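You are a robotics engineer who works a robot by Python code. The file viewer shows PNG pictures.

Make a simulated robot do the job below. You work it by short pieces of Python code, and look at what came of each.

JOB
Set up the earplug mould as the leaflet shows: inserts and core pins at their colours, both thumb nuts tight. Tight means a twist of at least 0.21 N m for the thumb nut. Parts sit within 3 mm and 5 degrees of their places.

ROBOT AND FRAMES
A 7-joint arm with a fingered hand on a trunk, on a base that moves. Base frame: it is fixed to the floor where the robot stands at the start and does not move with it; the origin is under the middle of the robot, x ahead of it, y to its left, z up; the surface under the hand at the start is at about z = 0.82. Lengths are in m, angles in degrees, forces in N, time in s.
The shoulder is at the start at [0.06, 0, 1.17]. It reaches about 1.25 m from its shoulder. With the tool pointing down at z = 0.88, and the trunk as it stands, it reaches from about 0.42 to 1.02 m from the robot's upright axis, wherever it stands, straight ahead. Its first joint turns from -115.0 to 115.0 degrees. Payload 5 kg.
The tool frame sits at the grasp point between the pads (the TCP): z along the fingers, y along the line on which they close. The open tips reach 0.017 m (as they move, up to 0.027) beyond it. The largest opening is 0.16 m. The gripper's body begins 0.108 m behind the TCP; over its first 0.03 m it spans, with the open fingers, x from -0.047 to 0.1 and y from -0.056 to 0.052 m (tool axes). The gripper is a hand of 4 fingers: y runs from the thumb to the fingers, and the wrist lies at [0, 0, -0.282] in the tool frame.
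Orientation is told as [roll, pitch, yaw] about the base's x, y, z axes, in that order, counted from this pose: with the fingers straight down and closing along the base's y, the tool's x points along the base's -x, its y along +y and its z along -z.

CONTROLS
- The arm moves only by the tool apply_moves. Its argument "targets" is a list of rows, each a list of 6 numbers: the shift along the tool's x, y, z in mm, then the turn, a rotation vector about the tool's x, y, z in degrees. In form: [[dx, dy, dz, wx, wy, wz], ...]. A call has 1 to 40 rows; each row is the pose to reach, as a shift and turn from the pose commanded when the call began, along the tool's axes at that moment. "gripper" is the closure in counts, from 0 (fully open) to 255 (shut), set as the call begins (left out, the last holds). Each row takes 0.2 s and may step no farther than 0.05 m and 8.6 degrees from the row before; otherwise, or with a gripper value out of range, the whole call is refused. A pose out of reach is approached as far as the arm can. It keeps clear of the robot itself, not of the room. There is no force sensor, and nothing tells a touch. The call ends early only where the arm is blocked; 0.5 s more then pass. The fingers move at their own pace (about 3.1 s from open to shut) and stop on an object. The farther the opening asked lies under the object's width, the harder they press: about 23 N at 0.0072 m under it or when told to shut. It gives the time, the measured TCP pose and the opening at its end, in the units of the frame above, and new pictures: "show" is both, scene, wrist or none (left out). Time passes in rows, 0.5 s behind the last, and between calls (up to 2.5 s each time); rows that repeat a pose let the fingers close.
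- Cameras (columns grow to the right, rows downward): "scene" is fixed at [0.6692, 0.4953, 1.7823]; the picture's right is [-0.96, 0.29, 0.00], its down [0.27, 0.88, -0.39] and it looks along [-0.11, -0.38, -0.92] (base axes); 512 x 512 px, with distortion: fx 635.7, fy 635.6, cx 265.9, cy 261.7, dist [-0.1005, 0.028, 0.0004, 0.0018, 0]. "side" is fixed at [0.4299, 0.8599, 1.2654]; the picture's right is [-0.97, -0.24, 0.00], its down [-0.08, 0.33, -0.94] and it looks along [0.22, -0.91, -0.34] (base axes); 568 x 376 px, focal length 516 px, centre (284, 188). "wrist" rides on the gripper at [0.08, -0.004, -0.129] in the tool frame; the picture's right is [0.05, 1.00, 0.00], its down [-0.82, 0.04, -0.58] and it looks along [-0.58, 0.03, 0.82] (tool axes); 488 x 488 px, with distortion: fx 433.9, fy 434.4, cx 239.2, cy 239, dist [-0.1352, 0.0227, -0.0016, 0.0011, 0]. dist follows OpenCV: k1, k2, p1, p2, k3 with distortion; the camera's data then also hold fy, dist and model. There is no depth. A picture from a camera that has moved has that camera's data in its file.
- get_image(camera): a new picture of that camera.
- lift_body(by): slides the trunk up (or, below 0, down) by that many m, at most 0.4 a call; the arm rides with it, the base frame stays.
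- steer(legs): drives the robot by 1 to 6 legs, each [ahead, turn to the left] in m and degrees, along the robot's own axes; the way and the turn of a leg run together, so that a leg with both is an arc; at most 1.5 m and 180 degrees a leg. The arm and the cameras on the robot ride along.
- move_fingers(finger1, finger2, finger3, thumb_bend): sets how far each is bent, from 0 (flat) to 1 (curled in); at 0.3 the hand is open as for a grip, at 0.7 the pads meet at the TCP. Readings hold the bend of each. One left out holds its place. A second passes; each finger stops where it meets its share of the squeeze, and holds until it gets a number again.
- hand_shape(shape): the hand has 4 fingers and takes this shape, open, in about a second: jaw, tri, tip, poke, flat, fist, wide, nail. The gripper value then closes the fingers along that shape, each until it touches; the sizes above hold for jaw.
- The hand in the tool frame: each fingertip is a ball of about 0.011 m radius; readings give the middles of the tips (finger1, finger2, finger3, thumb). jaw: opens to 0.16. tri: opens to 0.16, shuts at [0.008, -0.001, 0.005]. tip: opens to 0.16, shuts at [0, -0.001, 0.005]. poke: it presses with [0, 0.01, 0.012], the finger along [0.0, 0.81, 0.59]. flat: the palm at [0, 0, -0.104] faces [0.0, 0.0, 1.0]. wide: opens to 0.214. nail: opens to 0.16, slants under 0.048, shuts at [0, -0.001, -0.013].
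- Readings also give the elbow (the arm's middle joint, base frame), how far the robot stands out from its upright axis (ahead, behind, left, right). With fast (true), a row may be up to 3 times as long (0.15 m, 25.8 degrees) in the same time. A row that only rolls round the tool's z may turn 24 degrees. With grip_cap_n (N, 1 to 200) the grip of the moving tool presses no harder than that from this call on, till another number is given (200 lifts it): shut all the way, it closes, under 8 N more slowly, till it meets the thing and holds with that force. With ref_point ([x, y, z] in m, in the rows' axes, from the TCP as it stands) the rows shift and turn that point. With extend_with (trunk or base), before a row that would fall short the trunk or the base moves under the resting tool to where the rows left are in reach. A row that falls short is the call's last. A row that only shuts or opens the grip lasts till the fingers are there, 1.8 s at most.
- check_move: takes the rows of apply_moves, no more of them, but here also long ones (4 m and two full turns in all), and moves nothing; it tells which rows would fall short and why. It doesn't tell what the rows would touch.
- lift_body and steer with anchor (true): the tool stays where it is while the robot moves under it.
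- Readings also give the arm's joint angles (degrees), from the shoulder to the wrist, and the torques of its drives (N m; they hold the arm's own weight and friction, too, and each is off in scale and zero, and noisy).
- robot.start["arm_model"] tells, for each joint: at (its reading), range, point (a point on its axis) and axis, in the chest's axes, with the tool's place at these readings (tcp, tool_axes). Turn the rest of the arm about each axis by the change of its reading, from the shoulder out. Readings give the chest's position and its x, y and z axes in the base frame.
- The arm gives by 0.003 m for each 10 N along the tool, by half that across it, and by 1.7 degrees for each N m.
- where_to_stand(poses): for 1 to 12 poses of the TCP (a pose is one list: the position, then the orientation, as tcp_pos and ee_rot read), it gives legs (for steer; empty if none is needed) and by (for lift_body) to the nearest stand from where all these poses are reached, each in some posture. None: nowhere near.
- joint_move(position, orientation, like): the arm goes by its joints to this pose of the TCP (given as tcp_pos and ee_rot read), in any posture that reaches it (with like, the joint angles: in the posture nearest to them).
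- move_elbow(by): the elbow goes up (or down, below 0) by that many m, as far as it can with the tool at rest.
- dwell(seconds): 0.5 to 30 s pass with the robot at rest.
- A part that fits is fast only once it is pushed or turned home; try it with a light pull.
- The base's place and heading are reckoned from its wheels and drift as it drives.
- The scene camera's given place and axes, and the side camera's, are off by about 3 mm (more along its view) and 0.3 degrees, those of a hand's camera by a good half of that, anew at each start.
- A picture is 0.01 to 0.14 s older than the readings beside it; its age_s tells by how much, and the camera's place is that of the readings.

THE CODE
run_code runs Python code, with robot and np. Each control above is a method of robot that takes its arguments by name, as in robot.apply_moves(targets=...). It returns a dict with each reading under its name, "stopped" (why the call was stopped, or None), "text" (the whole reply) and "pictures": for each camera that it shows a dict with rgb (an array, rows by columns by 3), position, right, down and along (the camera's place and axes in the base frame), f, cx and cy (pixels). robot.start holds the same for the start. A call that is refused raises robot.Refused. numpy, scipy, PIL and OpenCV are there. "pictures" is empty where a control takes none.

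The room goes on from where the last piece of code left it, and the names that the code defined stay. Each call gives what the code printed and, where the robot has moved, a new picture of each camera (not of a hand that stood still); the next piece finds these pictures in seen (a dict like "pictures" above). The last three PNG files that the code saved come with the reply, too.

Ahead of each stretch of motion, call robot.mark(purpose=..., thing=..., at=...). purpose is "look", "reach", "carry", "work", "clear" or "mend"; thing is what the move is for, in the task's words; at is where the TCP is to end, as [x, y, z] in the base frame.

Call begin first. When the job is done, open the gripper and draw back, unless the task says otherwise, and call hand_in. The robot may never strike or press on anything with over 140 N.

Request:
begin()

```text
The code runs in /workdir/runs/start0.
time_s: 0.0
tcp_pos: [0.5722, 0.0624, 1.111]
ee_rot: [0.0, 0.1, 0.1]
grip_width: 0.1601
shape: jaw
bend: [0.3, 0.3, 0.3, 0.3]
fingertips: [[0.0297, 0.0896, 0.0069], [-0.0006, 0.0897, 0.0072], [-0.03, 0.0902, 0.0069], [0.0004, -0.0921, 0.0045]]
joint angles: [23.6, 12.3, 34.2, 119.2, -8.8, 51.0, -74.5]
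joint torques: [0.46, -22.84, -0.37, -12.55, -0.24, -0.49, -0.13]
elbow: [0.1994, -0.0344, 1.6516]
trunk travel left (down, up): [-0.525, 0.465]
robot x, y, heading: [-0.0019, -0.0027, 0.1]
stands out: [0.634, 0.31, 0.35, 0.35]
chest position: [-0.0006, -0.0003, 1.1701]
chest axes: [[1.0, 0.0, -0.0001], [0.0, 1.0, -0.0001], [0.0001, 0.0001, 1.0]]
at 0 s; pictures: scene, wrist, side
```

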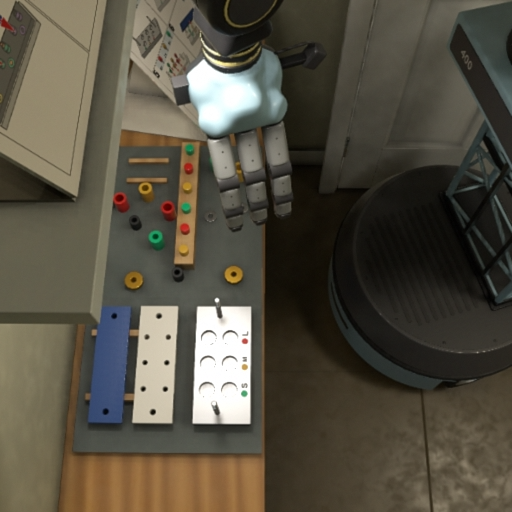

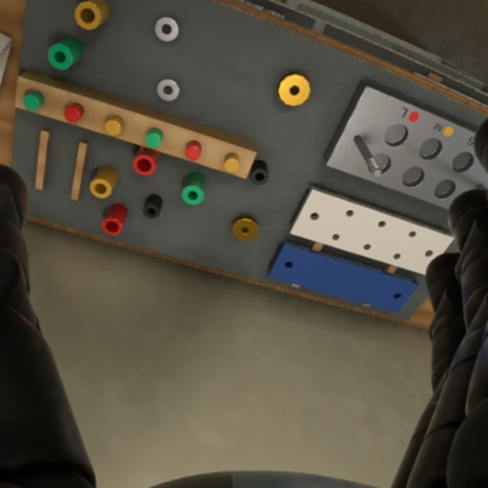

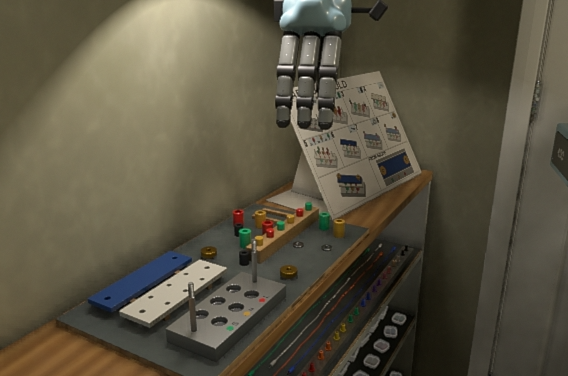

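```python
import numpy as np, cv2
from PIL import Image
print(robot.start.keys())
print(robot.start['arm_model'])
for k,v in robot.start['pictures'].items():
    print(k,{a:b for a,b in v.items() if a!='rgb'})
def up(img,box,s,name):
    x0,y0,x1,y1=box
    im=cv2.resize(np.ascontiguousarray(img[y0:y1,x0:x1]),None,fx=s,fy=s,interpolation=cv2.INTER_CUBIC)
    Image.fromarray(im).save(name)
P=robot.start['pictures']
up(P['side']['rgb'],(280,55,440,225),6,'a.png')
up(P['scene']['rgb'],(60,120,290,460),3,'b.png')
up(P['wrist']['rgb'],(0,0,488,340),2.5,'c.png')
```

```text
dict_keys(['stopped', 'text', 'time_s', 'tcp_pos', 'ee_rot', 'grip_width', 'shape', 'bend', 'fingertips', 'joint angles', 'joint torques', 'elbow', 'trunk travel left (down, up)', 'robot x, y, heading', 'stands out', 'chest position', 'chest axes', 'pictures', 'arm_model'])
{'at': [23.64, 12.32, 34.16, 119.15, -8.84, 50.96, -74.52], 'range': [[-112.0, 112.0], [-18.0, 155.0], [-147.0, 147.0], [2.0, 147.0], [-164.0, 164.0], [-115.0, 115.0], [-172.0, 172.0]], 'point': [[0.0599, -0.0001, -0.0999], [0.0599, -0.0001, 0.0001], [0.0892, -0.0129, 0.1464], [0.1992, -0.0346, 0.4802], [0.3372, -0.0032, 0.4204], [0.5717, 0.0619, 0.223], [0.5717, 0.0619, 0.153]], 'axis': [[0.0001, 0.0001, -1.0], [0.401, 0.9161, 0.0001], [0.1954, -0.0856, 0.977], [-0.1707, 0.978, 0.1199], [0.7482, 0.2078, -0.63], [-0.2672, 0.9636, 0.0005], [-0.0003, 0.0004, -1.0]], 'slides': [False, False, False, False, False, False, False], 'tcp': [0.5716, 0.062, -0.0587], 'tool_axes': [[-1.0, -0.0004, 0.0003], [-0.0004, 1.0, 0.0004], [-0.0003, 0.0004, -1.0]]}
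scene {'position': array([0.6692, 0.4953, 1.7823]), 'right': array([-0.9575,  0.2886,  0.    ]), 'down': array([ 0.2654,  0.8805, -0.3928]), 'along': array([-0.1133, -0.3761, -0.9196]), 'f': 635.7, 'cx': 265.9, 'cy': 261.7, 'fy': 635.6, 'dist': array([-0.1005,  0.028 ,  0.0004,  0.0018,  0.    ]), 'model': 'radial', 'age_s': 0.095}
wrist {'position': array([0.4928, 0.058 , 1.2389]), 'right': array([-5.090e-02,  9.987e-01, -4.000e-04]), 'down': array([0.8162, 0.0419, 0.5762]), 'along': array([ 0.5755,  0.0291, -0.8172]), 'f': 433.9, 'cx': 239.2, 'cy': 239.0, 'fy': 434.4, 'dist': array([-0.1352,  0.0227, -0.0016,  0.0011,  0.    ]), 'model': 'radial', 'age_s': 0.1}
side {'position': array([0.4299, 0.8599, 1.2654]), 'right': array([-0.9719, -0.2353,  0.    ]), 'down': array([-0.0799,  0.3301, -0.9406]), 'along': array([ 0.2213, -0.9142, -0.3396]), 'f': 516.5, 'cx': 284.0, 'cy': 188.0, 'age_s': 0.087}
at 0 s; pictures: a.png, b.png, c.png
```

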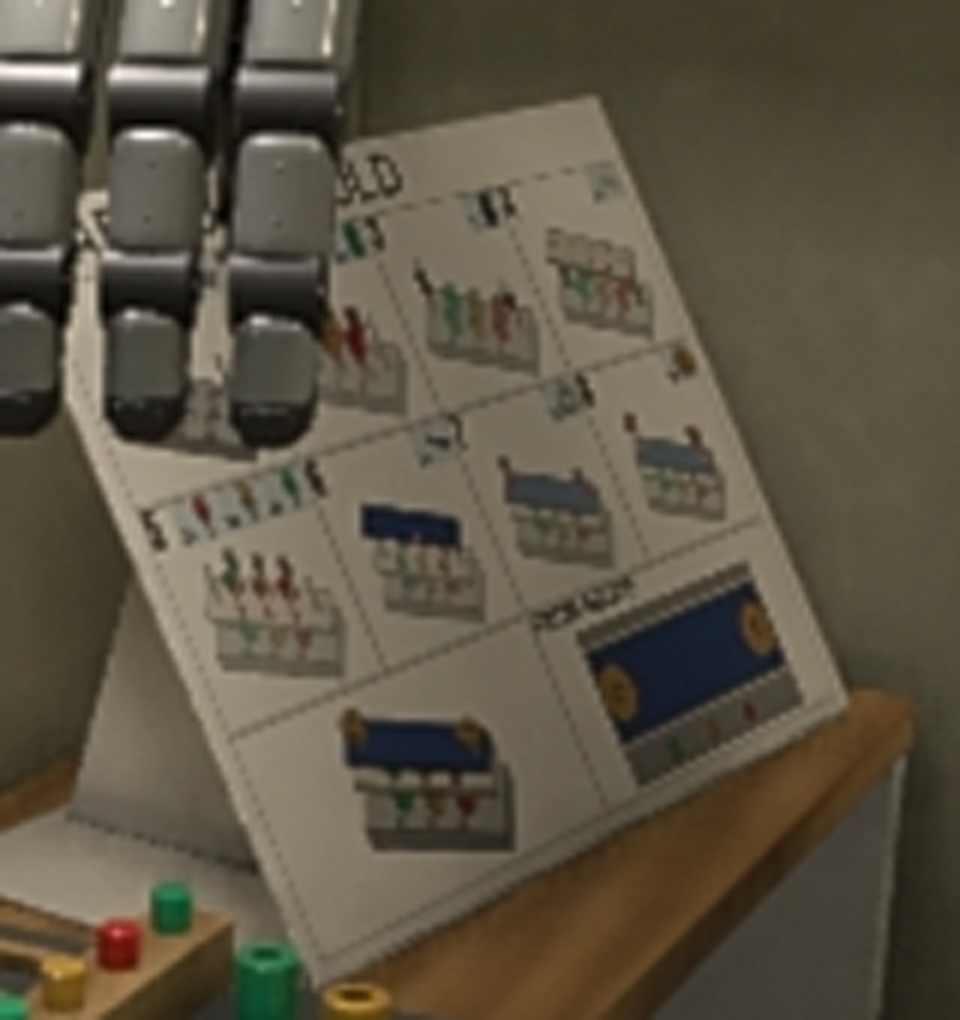

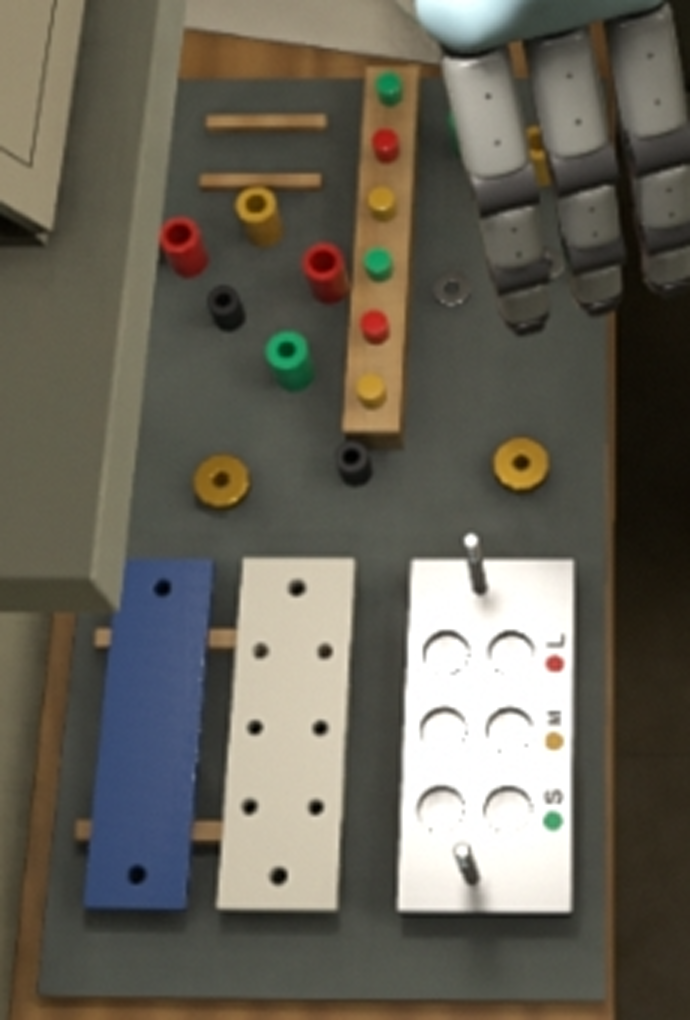

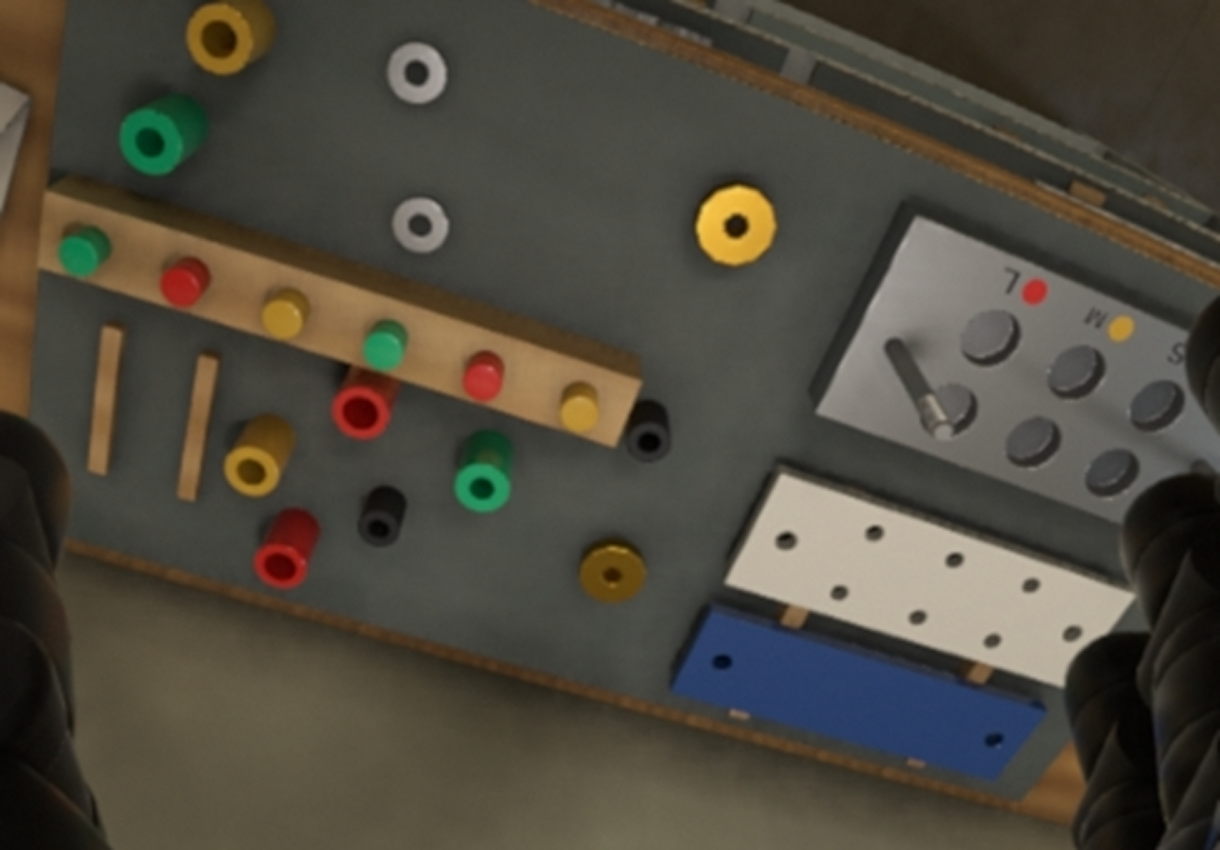

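```python
from scipy.spatial.transform import Rotation as Rot
from scipy.optimize import least_squares
def K(c): return np.array([[c['f'],0,c['cx']],[0,c.get('fy',c['f']),c['cy']],[0,0,1.]])
def Dd(c): return np.array(c.get('dist',np.zeros(5)),float)
def Rc(c):
    R=np.array([c['right'],c['down'],c['along']],float)
    u,s,vt=np.linalg.svd(R); return u@vt
def proj(c,p):
    p=np.atleast_2d(np.array(p,float)); q=(p-c['position'])@Rc(c).T
    x=q[:,0]/q[:,2]; y=q[:,1]/q[:,2]; k1,k2,p1,p2,k3=Dd(c); r2=x*x+y*y
    f=1+k1*r2+k2*r2*r2+k3*r2**3
    xd=x*f+2*p1*x*y+p2*(r2+2*x*x); yd=y*f+p1*(r2+2*y*y)+2*p2*x*y
    o=np.stack([c['f']*xd+c['cx'],c.get('fy',c['f'])*yd+c['cy']],1)
    return o[0] if len(o)==1 else o
def ray(c,uv):
    n=cv2.undistortPointsIter(np.array([[uv]],float),K(c),Dd(c),None,None,(3,100,1e-10))[0,0] if hasattr(cv2,'undistortPointsIter') else cv2.undistortPoints(np.array([[uv]],float),K(c),Dd(c))[0,0]
    d=Rc(c).T@np.array([n[0],n[1],1]); return d/np.linalg.norm(d)
def onz(c,uv,z):
    d=ray(c,uv); return c['position']+d*(z-c['position'][2])/d[2]
def tri(obs):
    A=np.zeros((3,3)); b=np.zeros(3)
    for c,uv in obs:
        d=ray(c,uv); M=np.eye(3)-np.outer(d,d); A+=M; b+=M@c['position']
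    p=np.linalg.solve(A,b)
    return p,[np.round(proj(c,p)-np.array(uv),1) for c,uv in obs]
P0=robot.start['pictures']
np.set_printoptions(precision=4,suppress=True,linewidth=160)
def grid(img,box,s,name,step=10,gain=1.0):
    x0,y0,x1,y1=box
    im=cv2.resize(np.ascontiguousarray(img[y0:y1,x0:x1]),None,fx=s,fy=s,interpolation=cv2.INTER_CUBIC)
    im=np.clip(im.astype(float)*gain,0,255).astype(np.uint8)
    for x in range((x0//step+1)*step,x1,step):
        X=int((x-x0+0.5)*s); cv2.line(im,(X,0),(X,8),(255,255,0),1)
        if x%(2*step)==0: cv2.putText(im,str(x),(X-12,20),0,0.4,(255,255,0),1)
    for y in range((y0//step+1)*step,y1,step):
        Y=int((y-y0+0.5)*s); cv2.line(im,(0,Y),(8,Y),(255,255,0),1)
        if y%(2*step)==0: cv2.putText(im,str(y),(10,Y+4),0,0.4,(255,255,0),1)
    Image.fromarray(im).save(name)
grid(P0['side']['rgb'],(80,190,360,370),5,'a.png',gain=1.5)
grid(P0['scene']['rgb'],(0,0,340,340),3,'b.png',gain=1.2)
grid(P0['side']['rgb'],(0,0,568,376),2,'c.png',step=20,gain=1.6)
```

```text
at 0 s; pictures: a.png, b.png, c.png
```

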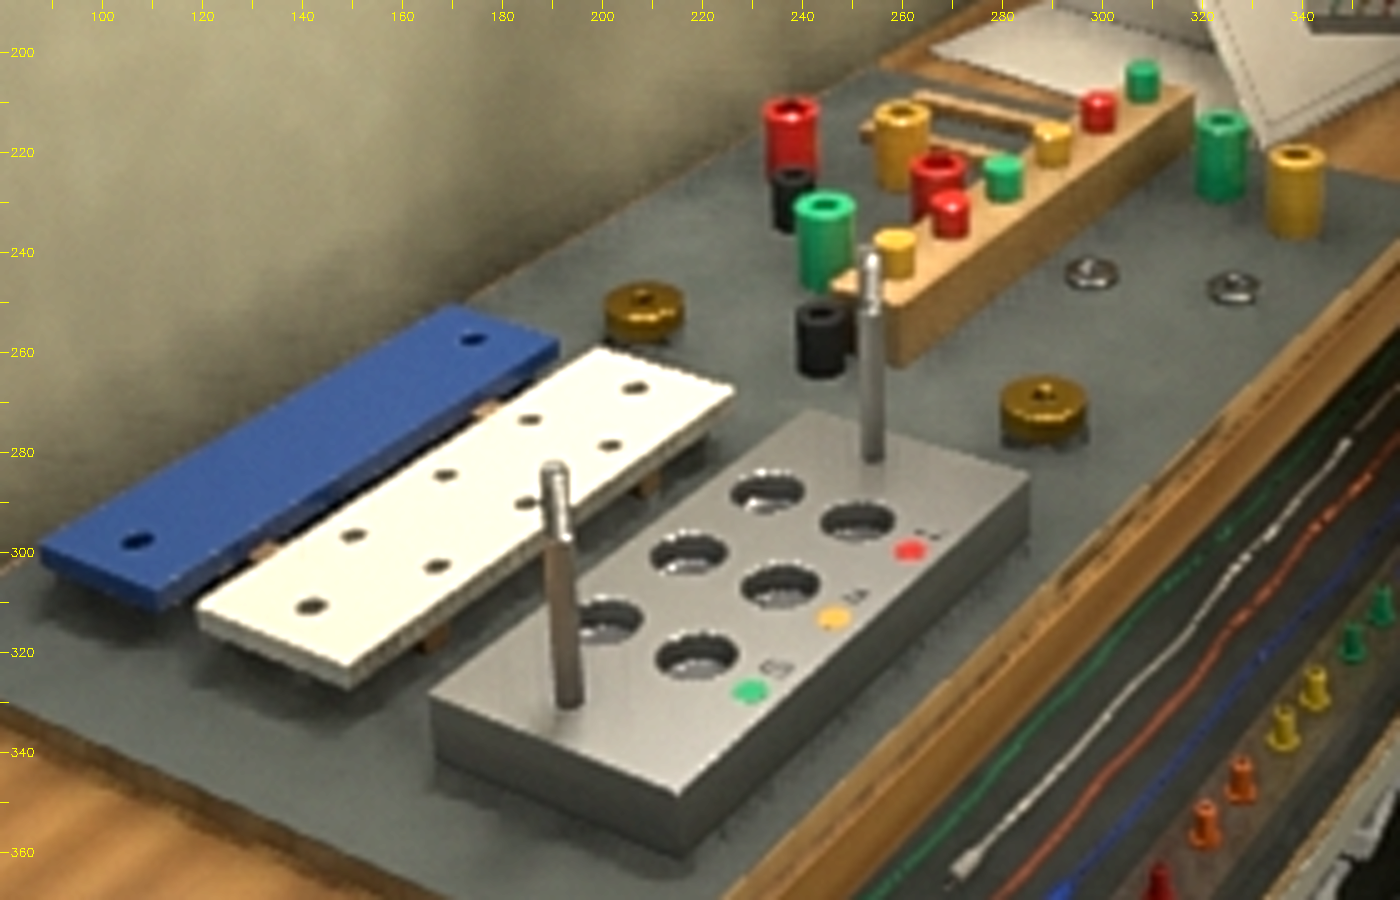

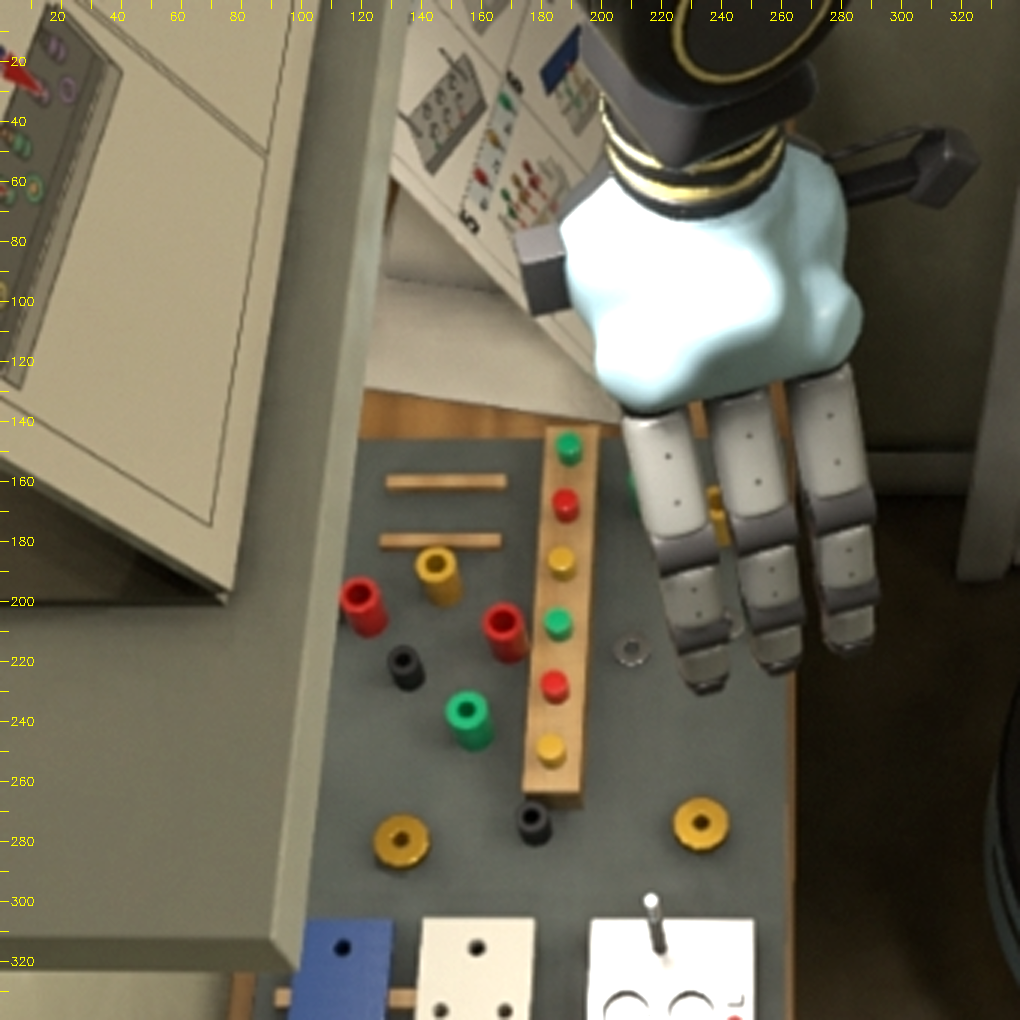

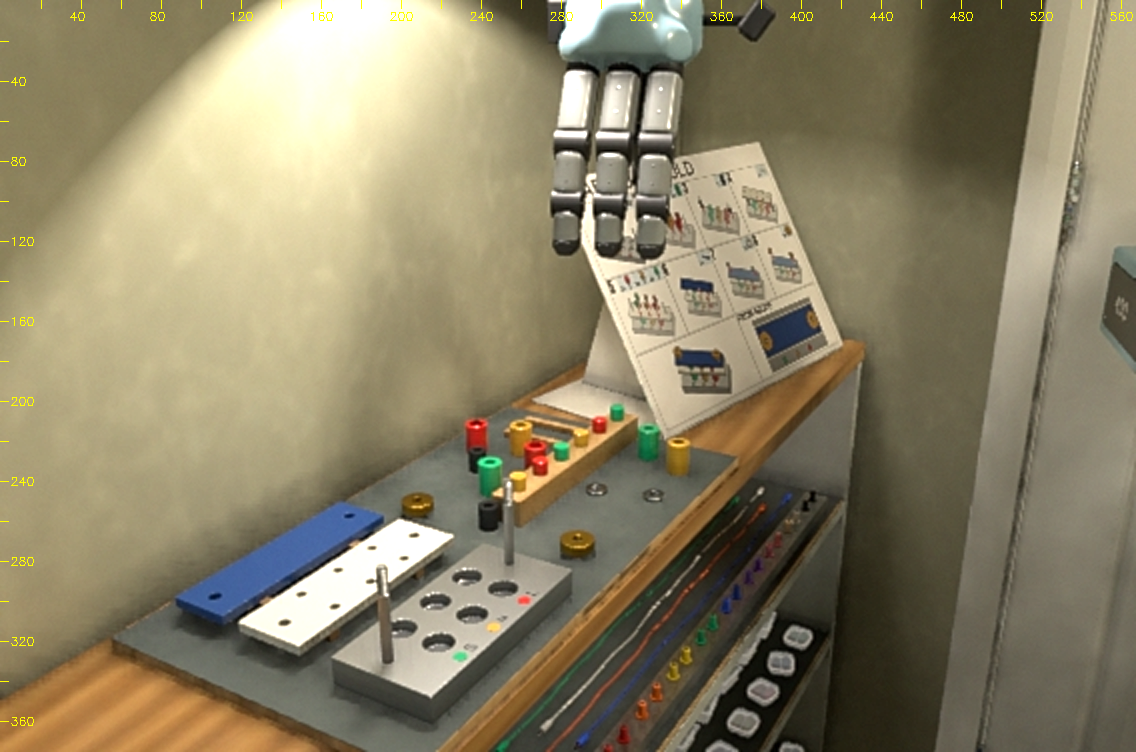

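```python
S=lambda X,Y:(80+X/5-.5,190+Y/5-.5)
C=lambda X,Y:(60+X/3-.5,120+Y/3-.5)
W=lambda X,Y:(X/2.5-.5,Y/2.5-.5)
F={
'studRtop':(S(871,255),C(471,541),W(943,428)),'studRbase':(S(872,458),C(479,590),W(893,345)),
'studLtop':(S(554,467),C(462,850),None),'studLbase':(S(569,703),C(470,880),None),
'dotR':(S(910,551),C(555,663),W(1035,292)),'dotY':(S(834,617),C(554,741),W(1121,328)),'dotG':(S(750,691),C(553,820),None),
'pLb':(S(767,492),C(446,652),W(948,410)),'pLf':(S(857,521),C(511,652),W(990,337)),
'pMb':(S(689,554),C(443,729),W(1032,442)),'pMf':(S(780,586),C(509,729),W(1075,371)),
'pSb':(S(604,621),C(440,808),W(1112,472)),'pSf':(S(697,655),C(507,808),W(1155,405)),
'wR':(S(635,388),C(297,587),W(786,540)),'wLb':(S(530,419),C(261,651),W(839,593)),'wLf':(S(610,445),C(325,651),W(874,532)),
'wMb':(S(445,474),C(255,727),W(917,617)),'wMf':(S(528,503),C(320,727),W(954,560)),'wSb':(S(354,535),C(249,806),W(992,640)),'wSf':(S(437,566),C(316,807),W(1031,585)),'wL':(S(312,606),C(279,875),W(1072,633)),
'bR':(S(473,339),C(162,587),W(722,661)),'bL':(S(137,541),C(137,874),W(994,740)),
'nutB':(S(644,299),C(221,479),W(612,575)),'nutF':(S(1044,394),C(521,462),W(736,226)),
'washB':(S(1091,270),C(451,289),W(420,225)),'washF':(S(1234,285),None,W(417,73)),
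'red1':(S(791,107),C(181,234),W(281,565)),'yel1':(S(902,111),C(257,203),W(251,470)),'red2':(S(939,162),C(324,260),W(361,412)),
'grn1':(S(825,204),C(287,349),W(482,487)),'grn2':(S(1221,120),None,W(151,143)),'yel2':(S(1297,155),None,W(219,40)),
'sp1':(S(793,177),C(223,298),W(380,526)),'sp2':(S(821,313),C(352,457),W(648,440)),
'pin1':(S(895,238),C(370,387),W(579,412)),'pin2':(S(950,203),C(374,323),W(483,381)),'pin3':(S(1004,164),C(377,261),W(385,348)),
'pin4':(S(1052,131),C(381,200),W(283,317)),'pin5':(S(1098,99),C(385,142),W(183,286)),'pin6':(S(1143,68),C(388,85),W(81,255)),
}
cams0=[P0['side'],P0['scene'],P0['wrist']]
def adj(c,d):
    c2=dict(c); R=Rc(c)@Rot.from_rotvec(d[3:]).as_matrix().T
    c2['position']=c['position']+d[:3]; c2['right'],c2['down'],c2['along']=R; return c2
names=list(F)
X0=np.array([tri([(c,uv) for c,uv in zip(cams0,F[n]) if uv is not None])[0] for n in names])
def res(x):
    cs=[adj(c,x[6*i:6*i+6]) for i,c in enumerate(cams0)]; X=x[18:].reshape(-1,3); r=[]
    for j,c in enumerate(cs):
        idx=[i for i,n in enumerate(names) if F[n][j] is not None]
        r.append(((proj(c,X[idx])-np.array([F[names[i]][j] for i in idx]))/0.35).ravel())
    for i,s in enumerate([1,1,.6]):
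        r.append(x[6*i:6*i+3]/(0.003*s)); r.append(x[6*i+3:6*i+6]/np.radians(.3*s))
    return np.concatenate(r)
sol=least_squares(res,np.r_[np.zeros(18),X0.ravel()],loss='soft_l1',x_scale=1e-3)
print(sol.x[:18].reshape(3,6), np.sqrt(np.mean(sol.fun**2)))
X=dict(zip(names,sol.x[18:].reshape(-1,3)))
d=X['wL']-X['wR']; print('angle',np.degrees(np.arctan2(d[1],d[0]))-90)
d=X['pSf']+X['pSb']-X['pLf']-X['pLb']; th=np.arctan2(d[1],d[0])-np.pi/2; print('angle',np.degrees(th))
U=np.array([np.cos(th),np.sin(th),0]); V=np.array([-np.sin(th),np.cos(th),0])
for n in names: print(n,X[n],' uv',np.round([X[n]@U,X[n]@V],4))
```

```text
[[ 0.0015  0.0001 -0.0014  0.0052 -0.0025 -0.0035]
 [-0.0014  0.      0.0005 -0.0005  0.0048  0.0012]
 [-0.     -0.      0.0003 -0.0003  0.0004  0.0013]] 0.4320867823961427
angle -16.647512123005654
angle -16.681166482602226
studRtop [0.6431 0.1788 0.9194]  uv [0.5647 0.3559]
studRbase [0.6437 0.1788 0.8474]  uv [0.5653 0.356 ]
studLtop [0.6856 0.3207 0.9205]  uv [0.5647 0.504 ]
studLbase [0.6867 0.3211 0.8485]  uv [0.5656 0.5047]
dotR [0.6176 0.2285 0.8489]  uv [0.526  0.3962]
dotY [0.629  0.2668 0.849 ]  uv [0.5259 0.4361]
dotG [0.6406 0.3047 0.8484]  uv [0.5262 0.4757]
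pLb [0.669  0.2063 0.848 ]  uv [0.5816 0.3896]
pLf [0.6373 0.2158 0.8481]  uv [0.5485 0.3897]
pMb [0.6805 0.2446 0.8482]  uv [0.5816 0.4297]
pMf [0.6488 0.254  0.8478]  uv [0.5486 0.4296]
pSb [0.6917 0.2831 0.8486]  uv [0.5813 0.4697]
pSf [0.6604 0.2922 0.8482]  uv [0.5488 0.4695]
wR [0.7342 0.1504 0.8463]  uv [0.6602 0.3548]
wLb [0.7599 0.1783 0.8467]  uv [0.6768 0.3889]
wLf [0.7281 0.1878 0.8464]  uv [0.6436 0.3889]
wMb [0.7715 0.2165 0.8466]  uv [0.6769 0.4288]
wMf [0.7398 0.226  0.8466]  uv [0.6438 0.4288]
wSb [0.7829 0.255  0.8465]  uv [0.6768 0.469 ]
wSf [0.7513 0.2648 0.8466]  uv [0.6436 0.4693]
wL [0.7767 0.2924 0.8468]  uv [0.6601 0.503 ]
bR [0.8016 0.1306 0.8462]  uv [0.7303 0.3552]
bL [0.8441 0.2728 0.8469]  uv [0.7303 0.5036]
nutB [0.7601 0.0774 0.8403]  uv [0.7059 0.2923]
nutF [0.6037 0.1137 0.8405]  uv [0.5457 0.2822]
washB [ 0.6125 -0.0039  0.8289]  uv [0.5879 0.1721]
washF [ 0.5577 -0.0037  0.829 ]  uv [0.5352 0.1566]
red1 [ 0.75   -0.0643  0.8588]  uv [0.7368 0.1537]
yel1 [ 0.705  -0.0717  0.8581]  uv [0.6959 0.1337]
red2 [ 0.6771 -0.0249  0.8588]  uv [0.6558 0.1705]
grn1 [0.7084 0.0218 0.8583]  uv [0.6724 0.2242]
grn2 [ 0.5778 -0.093   0.8572]  uv [0.5802 0.0767]
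yel2 [ 0.5439 -0.0651  0.8571]  uv [0.5397 0.0937]
sp1 [ 0.7362 -0.0232  0.8468]  uv [0.7119 0.1891]
sp2 [0.6896 0.0877 0.8475]  uv [0.6354 0.2819]
pin1 [0.6704 0.0594 0.8653]  uv [0.6251 0.2493]
pin2 [0.6598 0.0231 0.8643]  uv [0.6254 0.2115]
pin3 [ 0.6482 -0.013   0.8648]  uv [0.6247 0.1737]
pin4 [ 0.6377 -0.05    0.8643]  uv [0.6252 0.1351]
pin5 [ 0.6268 -0.0858  0.8645]  uv [0.625  0.0977]
pin6 [ 0.6158 -0.1223  0.8647]  uv [0.625  0.0596]
at 0 s; pictures: none, as the robot has not moved
```

```python
dS,dC,dW=sol.x[:18].reshape(3,6)
cS=adj(P0['side'],dS); cC=adj(P0['scene'],dC); cW=adj(P0['wrist'],dW)
uvz=lambda p:np.array([p@U,p@V,p[2]])
xyz=lambda u,v,z:u*U+v*V+np.array([0,0,z])
for z in (1.27,1.3,1.35,1.4,1.45,1.5):
    print(z,[uvz(onz(cC,uv,z)) for uv in ((135,0),(120,140),(99,322),(90,312))])
print('leaflet BL',uvz(tri([(cS,(333,218)),(cC,(209,141))])[0]), uvz(onz(cS,(333,218),.824)),'BR',uvz(onz(cS,(421,173),.824)))
BL=onz(cS,(333,218),.824); BR=onz(cS,(421,173),.824)
e=(BR-BL)/np.linalg.norm(BR-BL)
d=ray(cS,(379,71)); t=((BR-cS['position'])@e)/(d@e); TR=cS['position']+t*d; print('TR',uvz(TR),'TL',uvz(TR-(BR-BL)),proj(cS,TR-(BR-BL)))
print('table back',uvz(onz(cC,(76,330),.824)),uvz(onz(cC,(59,500),.824)),'front',uvz(onz(cC,(264,300),.824)))
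print('base corner',uvz(tri([(cS,S(679,793)),(cC,C(572,912))])[0]),uvz(tri([(cS,S(430,692)),(cC,C(398,912))])[0]),uvz(tri([(cS,S(1030,472)),(cC,C(574,560))])[0]))
p=tri([(cS,S(679,793)),(cC,C(572,912))])[0]
for z in (.824,.826,.828,.83): print(z,proj(cS,[p[0],p[1],z]),S(680,857))
print('white corner',uvz(tri([(cS,S(347,671)),(cC,C(338,910))])[0]),uvz(tri([(cS,S(197,603)),(cC,C(217,910))])[0]),uvz(tri([(cS,S(737,387)),(cC,C(356,559))])[0]))
print('blue corner',uvz(tri([(cS,S(158,597)),(cC,C(186,908))])[0]),uvz(tri([(cS,S(40,545)),(cC,C(85,908))])[0]),uvz(tri([(cS,S(560,341)),(cC,C(213,560))])[0]))
print('rack',uvz(tri([(cS,S(900,306)),(cC,C(402,431)),(cW,W(641,381))])[0]),uvz(tri([(cS,S(830,288)),(cC,C(343,431)),(cW,W(617,446))])[0]),uvz(tri([(cS,S(1193,91)),(cC,C(418,67))])[0]))
print('bars',[uvz(onz(cC,uv,.838)) for uv in (C(95,637),C(230,637),C(76,830),C(215,830))])
print('sticks',[uvz(onz(cC,uv,.832)) for uv in (C(207,121),C(326,121),C(200,180),C(321,180))])
grid(P0['scene']['rgb'],(120,0,210,100),10,'a.png',gain=1.3)
```

```text
1.27 [array([0.6386, 0.1344, 1.27  ]), array([0.6362, 0.3182, 1.27  ]), array([0.6371, 0.5019, 1.27  ]), array([0.6458, 0.493 , 1.27  ])]
1.3 [array([0.6304, 0.1655, 1.3   ]), array([0.6281, 0.3386, 1.3   ]), array([0.6289, 0.5115, 1.3   ]), array([0.6371, 0.5032, 1.3   ])]
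1.35 [array([0.6166, 0.2173, 1.35  ]), array([0.6145, 0.3725, 1.35  ]), array([0.6153, 0.5276, 1.35  ]), array([0.6227, 0.52  , 1.35  ])]
1.4 [array([0.6029, 0.2692, 1.4   ]), array([0.601 , 0.4064, 1.4   ]), array([0.6017, 0.5436, 1.4   ]), array([0.6082, 0.5369, 1.4   ])]
1.45 [array([0.5891, 0.321 , 1.45  ]), array([0.5875, 0.4403, 1.45  ]), array([0.5881, 0.5596, 1.45  ]), array([0.5938, 0.5538, 1.45  ])]
1.5 [array([0.5753, 0.3729, 1.5   ]), array([0.574 , 0.4743, 1.5   ]), array([0.5745, 0.5756, 1.5   ]), array([0.5793, 0.5707, 1.5   ])]
leaflet BL [0.5925 0.0129 0.8195] [0.5858 0.0182 0.824 ] BR [ 0.5091 -0.3741  0.824 ]
TR [ 0.6541 -0.4024  1.081 ] TL [ 0.7307 -0.0102  1.081 ] [280.5274  89.8615]
table back [0.7942 0.3726 0.824 ] [0.7923 0.6292 0.824 ] front [0.4962 0.3212 0.824 ]
base corner [0.5163 0.5204 0.8487] [0.6001 0.5206 0.8495] [0.5169 0.3406 0.8491]
0.824 [216.2421 364.1246] (215.5, 360.9)
0.826 [216.1661 362.8432] (215.5, 360.9)
0.828 [216.09   361.5591] (215.5, 360.9)
0.83 [216.0137 360.2724] (215.5, 360.9)
white corner [0.6304 0.5198 0.8454] [0.6885 0.5202 0.8482] [0.63   0.3395 0.8475]
blue corner [0.705  0.5193 0.8444] [0.754  0.52   0.8468] [0.7054 0.3394 0.8448]
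rack [0.6099 0.2694 0.8517] [0.64   0.2698 0.8515] [0.611  0.0384 0.8501]
bars [array([0.7655, 0.3797, 0.838 ]), array([0.6947, 0.3792, 0.838 ]), array([0.765 , 0.4803, 0.838 ]), array([0.6948, 0.4795, 0.838 ])]
sticks [array([0.7353, 0.0629, 0.832 ]), array([0.665 , 0.0633, 0.832 ]), array([0.7358, 0.103 , 0.832 ]), array([0.6653, 0.1033, 0.832 ])]
at 0 s; pictures: a.png
```

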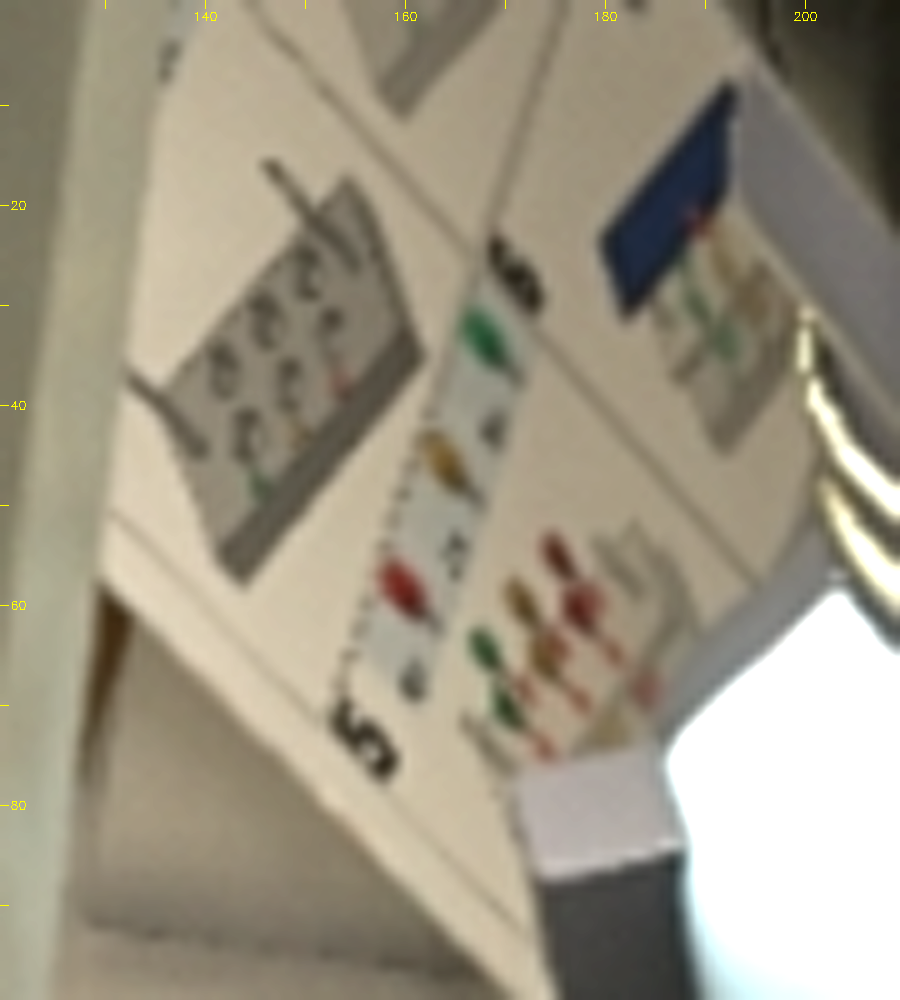

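```python
R0=np.diag([-1.,1,-1])
TH=np.degrees(th)
def Rof(rpy): return Rot.from_euler('xyz',rpy,degrees=True).as_matrix()@R0
def rpyof(R): return Rot.from_matrix(R@R0).as_euler('xyz',degrees=True)
def Ry(a,tilt=0): # a: yaw counted from the bench frame; tilt: fingers point the way the camera looks
    return Rot.from_euler('z',TH+a,degrees=True).as_matrix()@Rot.from_euler('y',-tilt,degrees=True).as_matrix()@R0
st=robot.start
Rs=Rof(st['ee_rot']); ps=np.array(st['tcp_pos'])
camT=Rs.T@(P0['wrist']['position']-ps); camR=Rc(P0['wrist'])@Rs
print(camT,camR)
def wcam(p,R):
    c={k:v for k,v in P0['wrist'].items() if k!='rgb'}; c['position']=p+R@camT; c['right'],c['down'],c['along']=camR@R.T; return c
TL=TR-(BR-BL)
for (u,v,z,a,t) in [(.53,.13,1.07,-50,15),(.53,.12,1.06,-55,20),(.53,.12,1.05,-55,25),(.53,.12,1.05,-45,25),(.53,.12,1.05,-60,20)]:
    c=wcam(xyz(u,v,z),Ry(a,t)); print((u,v,z,a,t),np.round(proj(c,[TL,TR,BR,BL])).tolist(),uvz(xyz(u,v,z)+Ry(a,t)@np.array([0,0,-.282])))
AM=st['arm_model']
def fk(r):
    q=np.array(r['joint angles'])-np.array(AM['at']); pts=np.array(AM['point']+[AM['tcp']],float); ax=np.array(AM['axis'],float); Rt=np.array(AM['tool_axes']).T
    for i in range(7):
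        Rr=Rot.from_rotvec(ax[i]/np.linalg.norm(ax[i])*np.radians(q[i])).as_matrix(); o=pts[i].copy()
        pts[i+1:]=(pts[i+1:]-o)@Rr.T+o; ax[i+1:]=ax[i+1:]@Rr.T; Rt=Rr@Rt
    A=np.array(r['chest axes']).T
    return pts@A.T+np.array(r['chest position']),A@Rt
print(fk(st))
import inspect; print([m for m in dir(robot) if not m.startswith('_')])
```

```text
[ 0.0796 -0.0043 -0.1278] [[ 0.0492  0.9988  0.0005]
 [-0.8153  0.0404 -0.5777]
 [-0.577   0.028   0.8163]]
(0.53, 0.13, 1.07, -50, 15) [[307.0, 436.0], [29.0, 474.0], [-10.0, 257.0], [206.0, 109.0]] [0.4831 0.1859 1.3424]
(0.53, 0.12, 1.06, -55, 20) [[343.0, 419.0], [73.0, 453.0], [20.0, 245.0], [224.0, 84.0]] [0.4747 0.199  1.325 ]
(0.53, 0.12, 1.05, -55, 25) [[341.0, 407.0], [78.0, 428.0], [20.0, 223.0], [224.0, 65.0]] [0.4616 0.2176 1.3056]
(0.53, 0.12, 1.05, -45, 25) [[288.0, 409.0], [6.0, 419.0], [-41.0, 198.0], [201.0, 60.0]] [0.4457 0.2043 1.3056]
(0.53, 0.12, 1.05, -60, 20) [[372.0, 430.0], [107.0, 465.0], [47.0, 261.0], [235.0, 92.0]] [0.4818 0.2035 1.315 ]
(array([[ 0.0593, -0.0004,  1.0702],
       [ 0.0593, -0.0004,  1.1702],
       [ 0.0886, -0.0131,  1.3165],
       [ 0.1985, -0.0347,  1.6503],
       [ 0.3364, -0.0031,  1.5904],
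       [ 0.5707,  0.0623,  1.3929],
       [ 0.5706,  0.0623,  1.3229],
       [ 0.5702,  0.0625,  1.1112]]), array([[-1.    , -0.0011, -0.0017],
       [-0.0011,  1.    ,  0.0005],
       [ 0.0017,  0.0005, -1.    ]]))
['Refused', 'start']
at 0 s; pictures: none, as the robot has not moved
```

```python
from scipy.spatial.transform import Slerp
class G: pass
g=G(); g.p=np.array([0.5716,0.062,1.1112]); g.R=Rof([0,0,0]); g.log=[]; g.last=None
def plan(wps,vmax=0.035,wmax=7.0,rollmax=20.,blend=True,endv=0.25):
    """wps: list of (p,R[,vmax of that leg]); gives rows along a rounded path with soft start and end"""
    Ps=[g.p]+[np.array(w[0],float) for w in wps]; Rs_=[g.R]+[w[1] for w in wps]
    vs=[w[2] if len(w)>2 else vmax for w in wps]
    T=[0]
    for i in range(len(wps)):
        rv=Rot.from_matrix(Rs_[i].T@Rs_[i+1]).as_rotvec(degrees=True)
        T.append(T[-1]+max(np.linalg.norm(Ps[i+1]-Ps[i])/vs[i],np.linalg.norm(rv)/wmax,1e-3))
    n=max(1,int(np.ceil(T[-1]+(1.0 if T[-1]>1.5 else 0))))
    if n>2:
        w=np.ones(n); w[0]=0.55; w[-1]=0.45
    else: w=np.ones(n)
    ts=np.cumsum(w)/w.sum()*T[-1]; ts[-1]=T[-1]
    sl=Slerp(T,Rot.from_matrix(np.array(Rs_)))
    out=[]
    for t in ts:
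        p=np.array([np.interp(t,T,[q[k] for q in Ps]) for k in range(3)]); out.append((p,sl(min(t,T[-1])).as_matrix()))
    return out
def rows_of(poses):
    return [list(map(float,np.r_[g.R.T@(p-g.p)*1000,Rot.from_matrix(g.R.T@R).as_rotvec(degrees=True)])) for p,R in poses]
def report(r,tag=''):
    g.last=r; p=np.array(r['tcp_pos']); R=Rof(r['ee_rot'])
    g.log.append((g.p.copy(),g.R.copy(),{k:v for k,v in r.items() if k!='pictures'}))
    print(tag,'t',r['time_s'],'uvz',uvz(p),'err mm',np.round(uvz(p-g.p)*1000,1),'rot err',np.round(Rot.from_matrix(R@g.R.T).as_rotvec(degrees=True),2),'w',r['grip_width'],'stopped',r['stopped'])
def run(poses,hold=0,**kw):
    poses=list(poses)+[poses[-1]]*hold
    r=robot.apply_moves(targets=rows_of(poses),**kw)
    g.p,g.R=poses[-1][0].copy(),poses[-1][1].copy()
    report(r)
    if r['stopped']: print(r['text'])
    return r
def move(wps,hold=0,vmax=0.035,wmax=7.0,**kw): return run(plan(wps,vmax,wmax),hold,**kw)
def mark(purpose,thing,at): robot.mark(purpose=purpose,thing=thing,at=[float(x) for x in at])
mark('reach','yellow insert',xyz(.5397,.0937,.853))
r=robot.lift_body(by=-0.27,anchor=True); report(r); print(r['text'])
r=robot.hand_shape(shape='tip'); report(r); print(r['fingertips'],r['bend'])
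r=move([(xyz(.53,.12,1.06),Ry(-55,20))],show='both'); print(r['text'])
L=r['pictures']['wrist']
im=cv2.resize(np.ascontiguousarray(L['rgb'][::-1,::-1]),None,fx=2.2,fy=2.2,interpolation=cv2.INTER_CUBIC); Image.fromarray(im).save('a.png')
```

```text
t 4.5 uvz [0.53   0.2236 1.1123] err mm [0.3 0.2 1.1] rot err [-0.   0.1  0.1] w 0.1601 stopped None
time_s: 4.5
tcp_pos: [0.5719, 0.0621, 1.1123]
ee_rot: [0.0, 0.1, 0.1]
grip_width: 0.1601
shape: jaw
bend: [0.3, 0.3, 0.3, 0.3]
fingertips: [[0.0301, 0.0901, 0.0061], [0.0002, 0.0902, 0.0061], [-0.0304, 0.0899, 0.0057], [0.0004, -0.0921, 0.0045]]
joint angles: [26.8, 1.3, 34.4, 95.1, -0.7, 83.9, -82.3]
joint torques: [-0.36, -17.17, -1.45, -14.85, -0.21, -0.48, -0.21]
elbow: [0.1143, -0.002, 1.401]
trunk travel left (down, up): [-0.255, 0.735]
robot x, y, heading: [-0.0019, -0.0027, 0.1]
stands out: [0.622, 0.31, 0.35, 0.35]
chest position: [-0.0004, -0.0013, 0.9019]
chest axes: [[1.0, 0.0, 0.0], [0.0, 1.0, 0.0], [0.0, 0.0, 1.0]]
 t 5.4 uvz [0.5291 0.2229 1.1099] err mm [-0.7 -0.5 -1.3] rot err [-0.   0.1  0.1] w 0.1601 stopped None
[[0.0296, 0.1212, -0.0119], [0.0002, 0.0902, 0.0061], [-0.0299, 0.1212, -0.0119], [0.0002, -0.0935, 0.0042]] [0.05, 0.3, 0.05, 0.24]
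 t 8.2 uvz [0.5296 0.1194 1.0591] err mm [-0.4 -0.6 -0.9] rot err [-0.06  0.18  0.01] w 0.1601 stopped None
time_s: 8.2
tcp_pos: [0.5416, -0.0377, 1.0591]
ee_rot: [-0.2, -20.0, -71.6]
grip_width: 0.1601
shape: tip
bend: [0.01, 0.3, 0.01, 0.3]
fingertips: [[0.0301, 0.1249, -0.0159], [0.0002, 0.0902, 0.0061], [-0.0298, 0.1246, -0.0148], [0.0002, -0.0935, 0.0042]]
joint angles: [27.0, -5.9, 31.1, 109.8, -17.3, 71.2, -9.1]
joint torques: [-0.3, -14.41, -3.16, -15.73, -0.75, -0.53, -0.22]
elbow: [0.0592, 0.0258, 1.4018]
joints allow a turn about the tool's z of: [40.0, -160.0]
trunk travel left (down, up): [-0.255, 0.735]
robot x, y, heading: [-0.0019, -0.0027, 0.1]
stands out: [0.685, 0.31, 0.35, 0.35]
chest position: [-0.0006, -0.0005, 0.8992]
chest axes: [[1.0, 0.0, 0.0], [0.0, 1.0, -0.0001], [0.0, 0.0001, 1.0]]
at 8 s; pictures: scene, wrist, side, a.png
```

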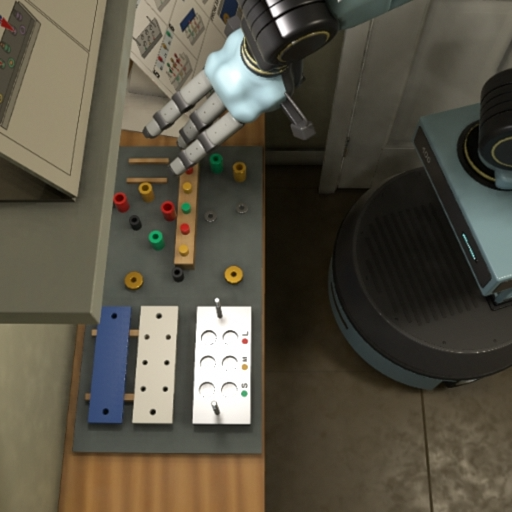

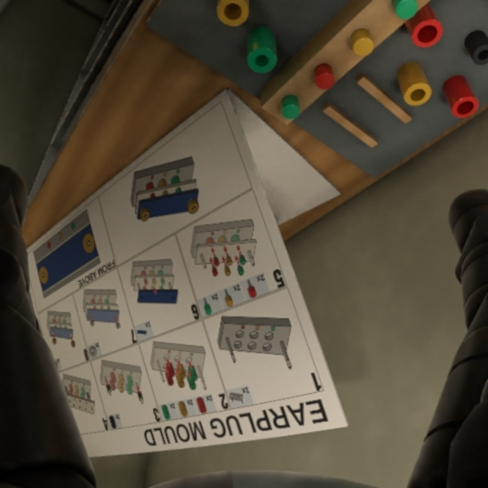

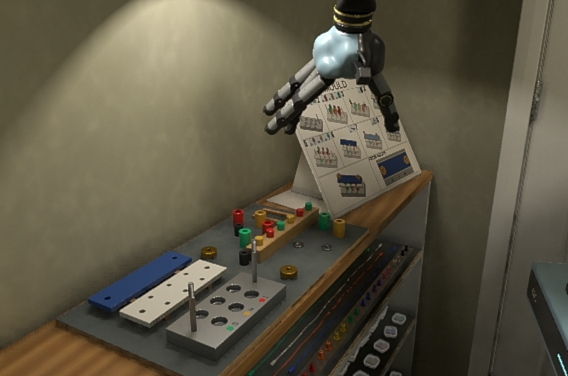

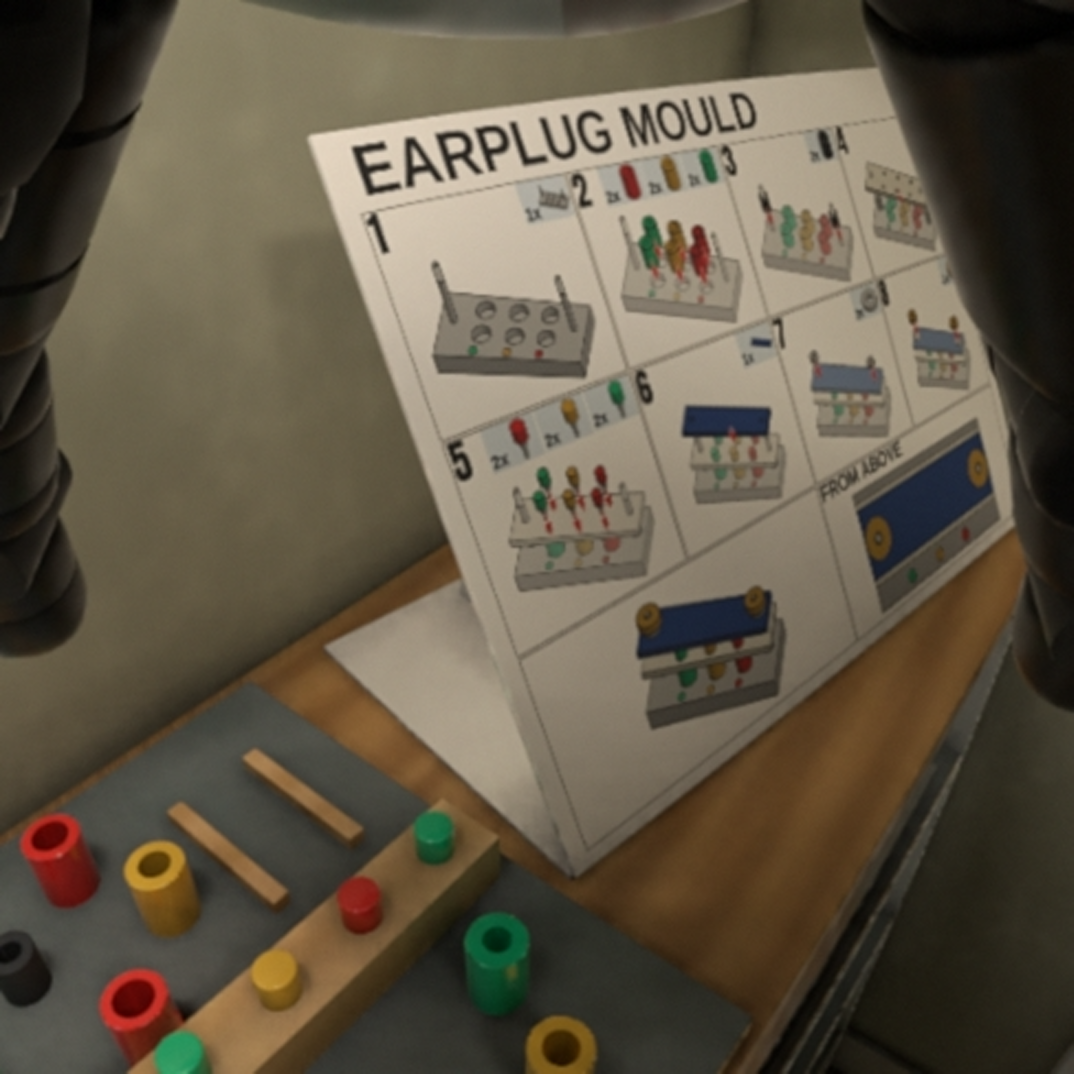

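```python
Lc=L
q=lambda X,Y:(487-(X/2.2-.5),487-(Y/2.2-.5))
TLm=tri([(Lc,q(309,135)),(cS,(280.5,90))])[0]; print(uvz(TLm))
ex=(BR-BL); ey=(TL-BL)
Wd,Ht=1500,1120
a,b=np.meshgrid(np.linspace(-.03,1.03,Wd),np.linspace(1.06,-.03,Ht))
pts=BL+a.reshape(-1,1)*ex+b.reshape(-1,1)*ey
m=proj(Lc,pts).reshape(Ht,Wd,2).astype(np.float32)
im=cv2.remap(Lc['rgb'],m[...,0],m[...,1],cv2.INTER_CUBIC)
Image.fromarray(np.clip(im*1.45,0,255).astype(np.uint8)).save('a.png')
grid(seen['side']['rgb'],(250,0,430,180),6,'b.png',gain=1.8)
```

```text
[0.7247 0.0008 1.0855]
at 8 s; pictures: a.png, b.png
```

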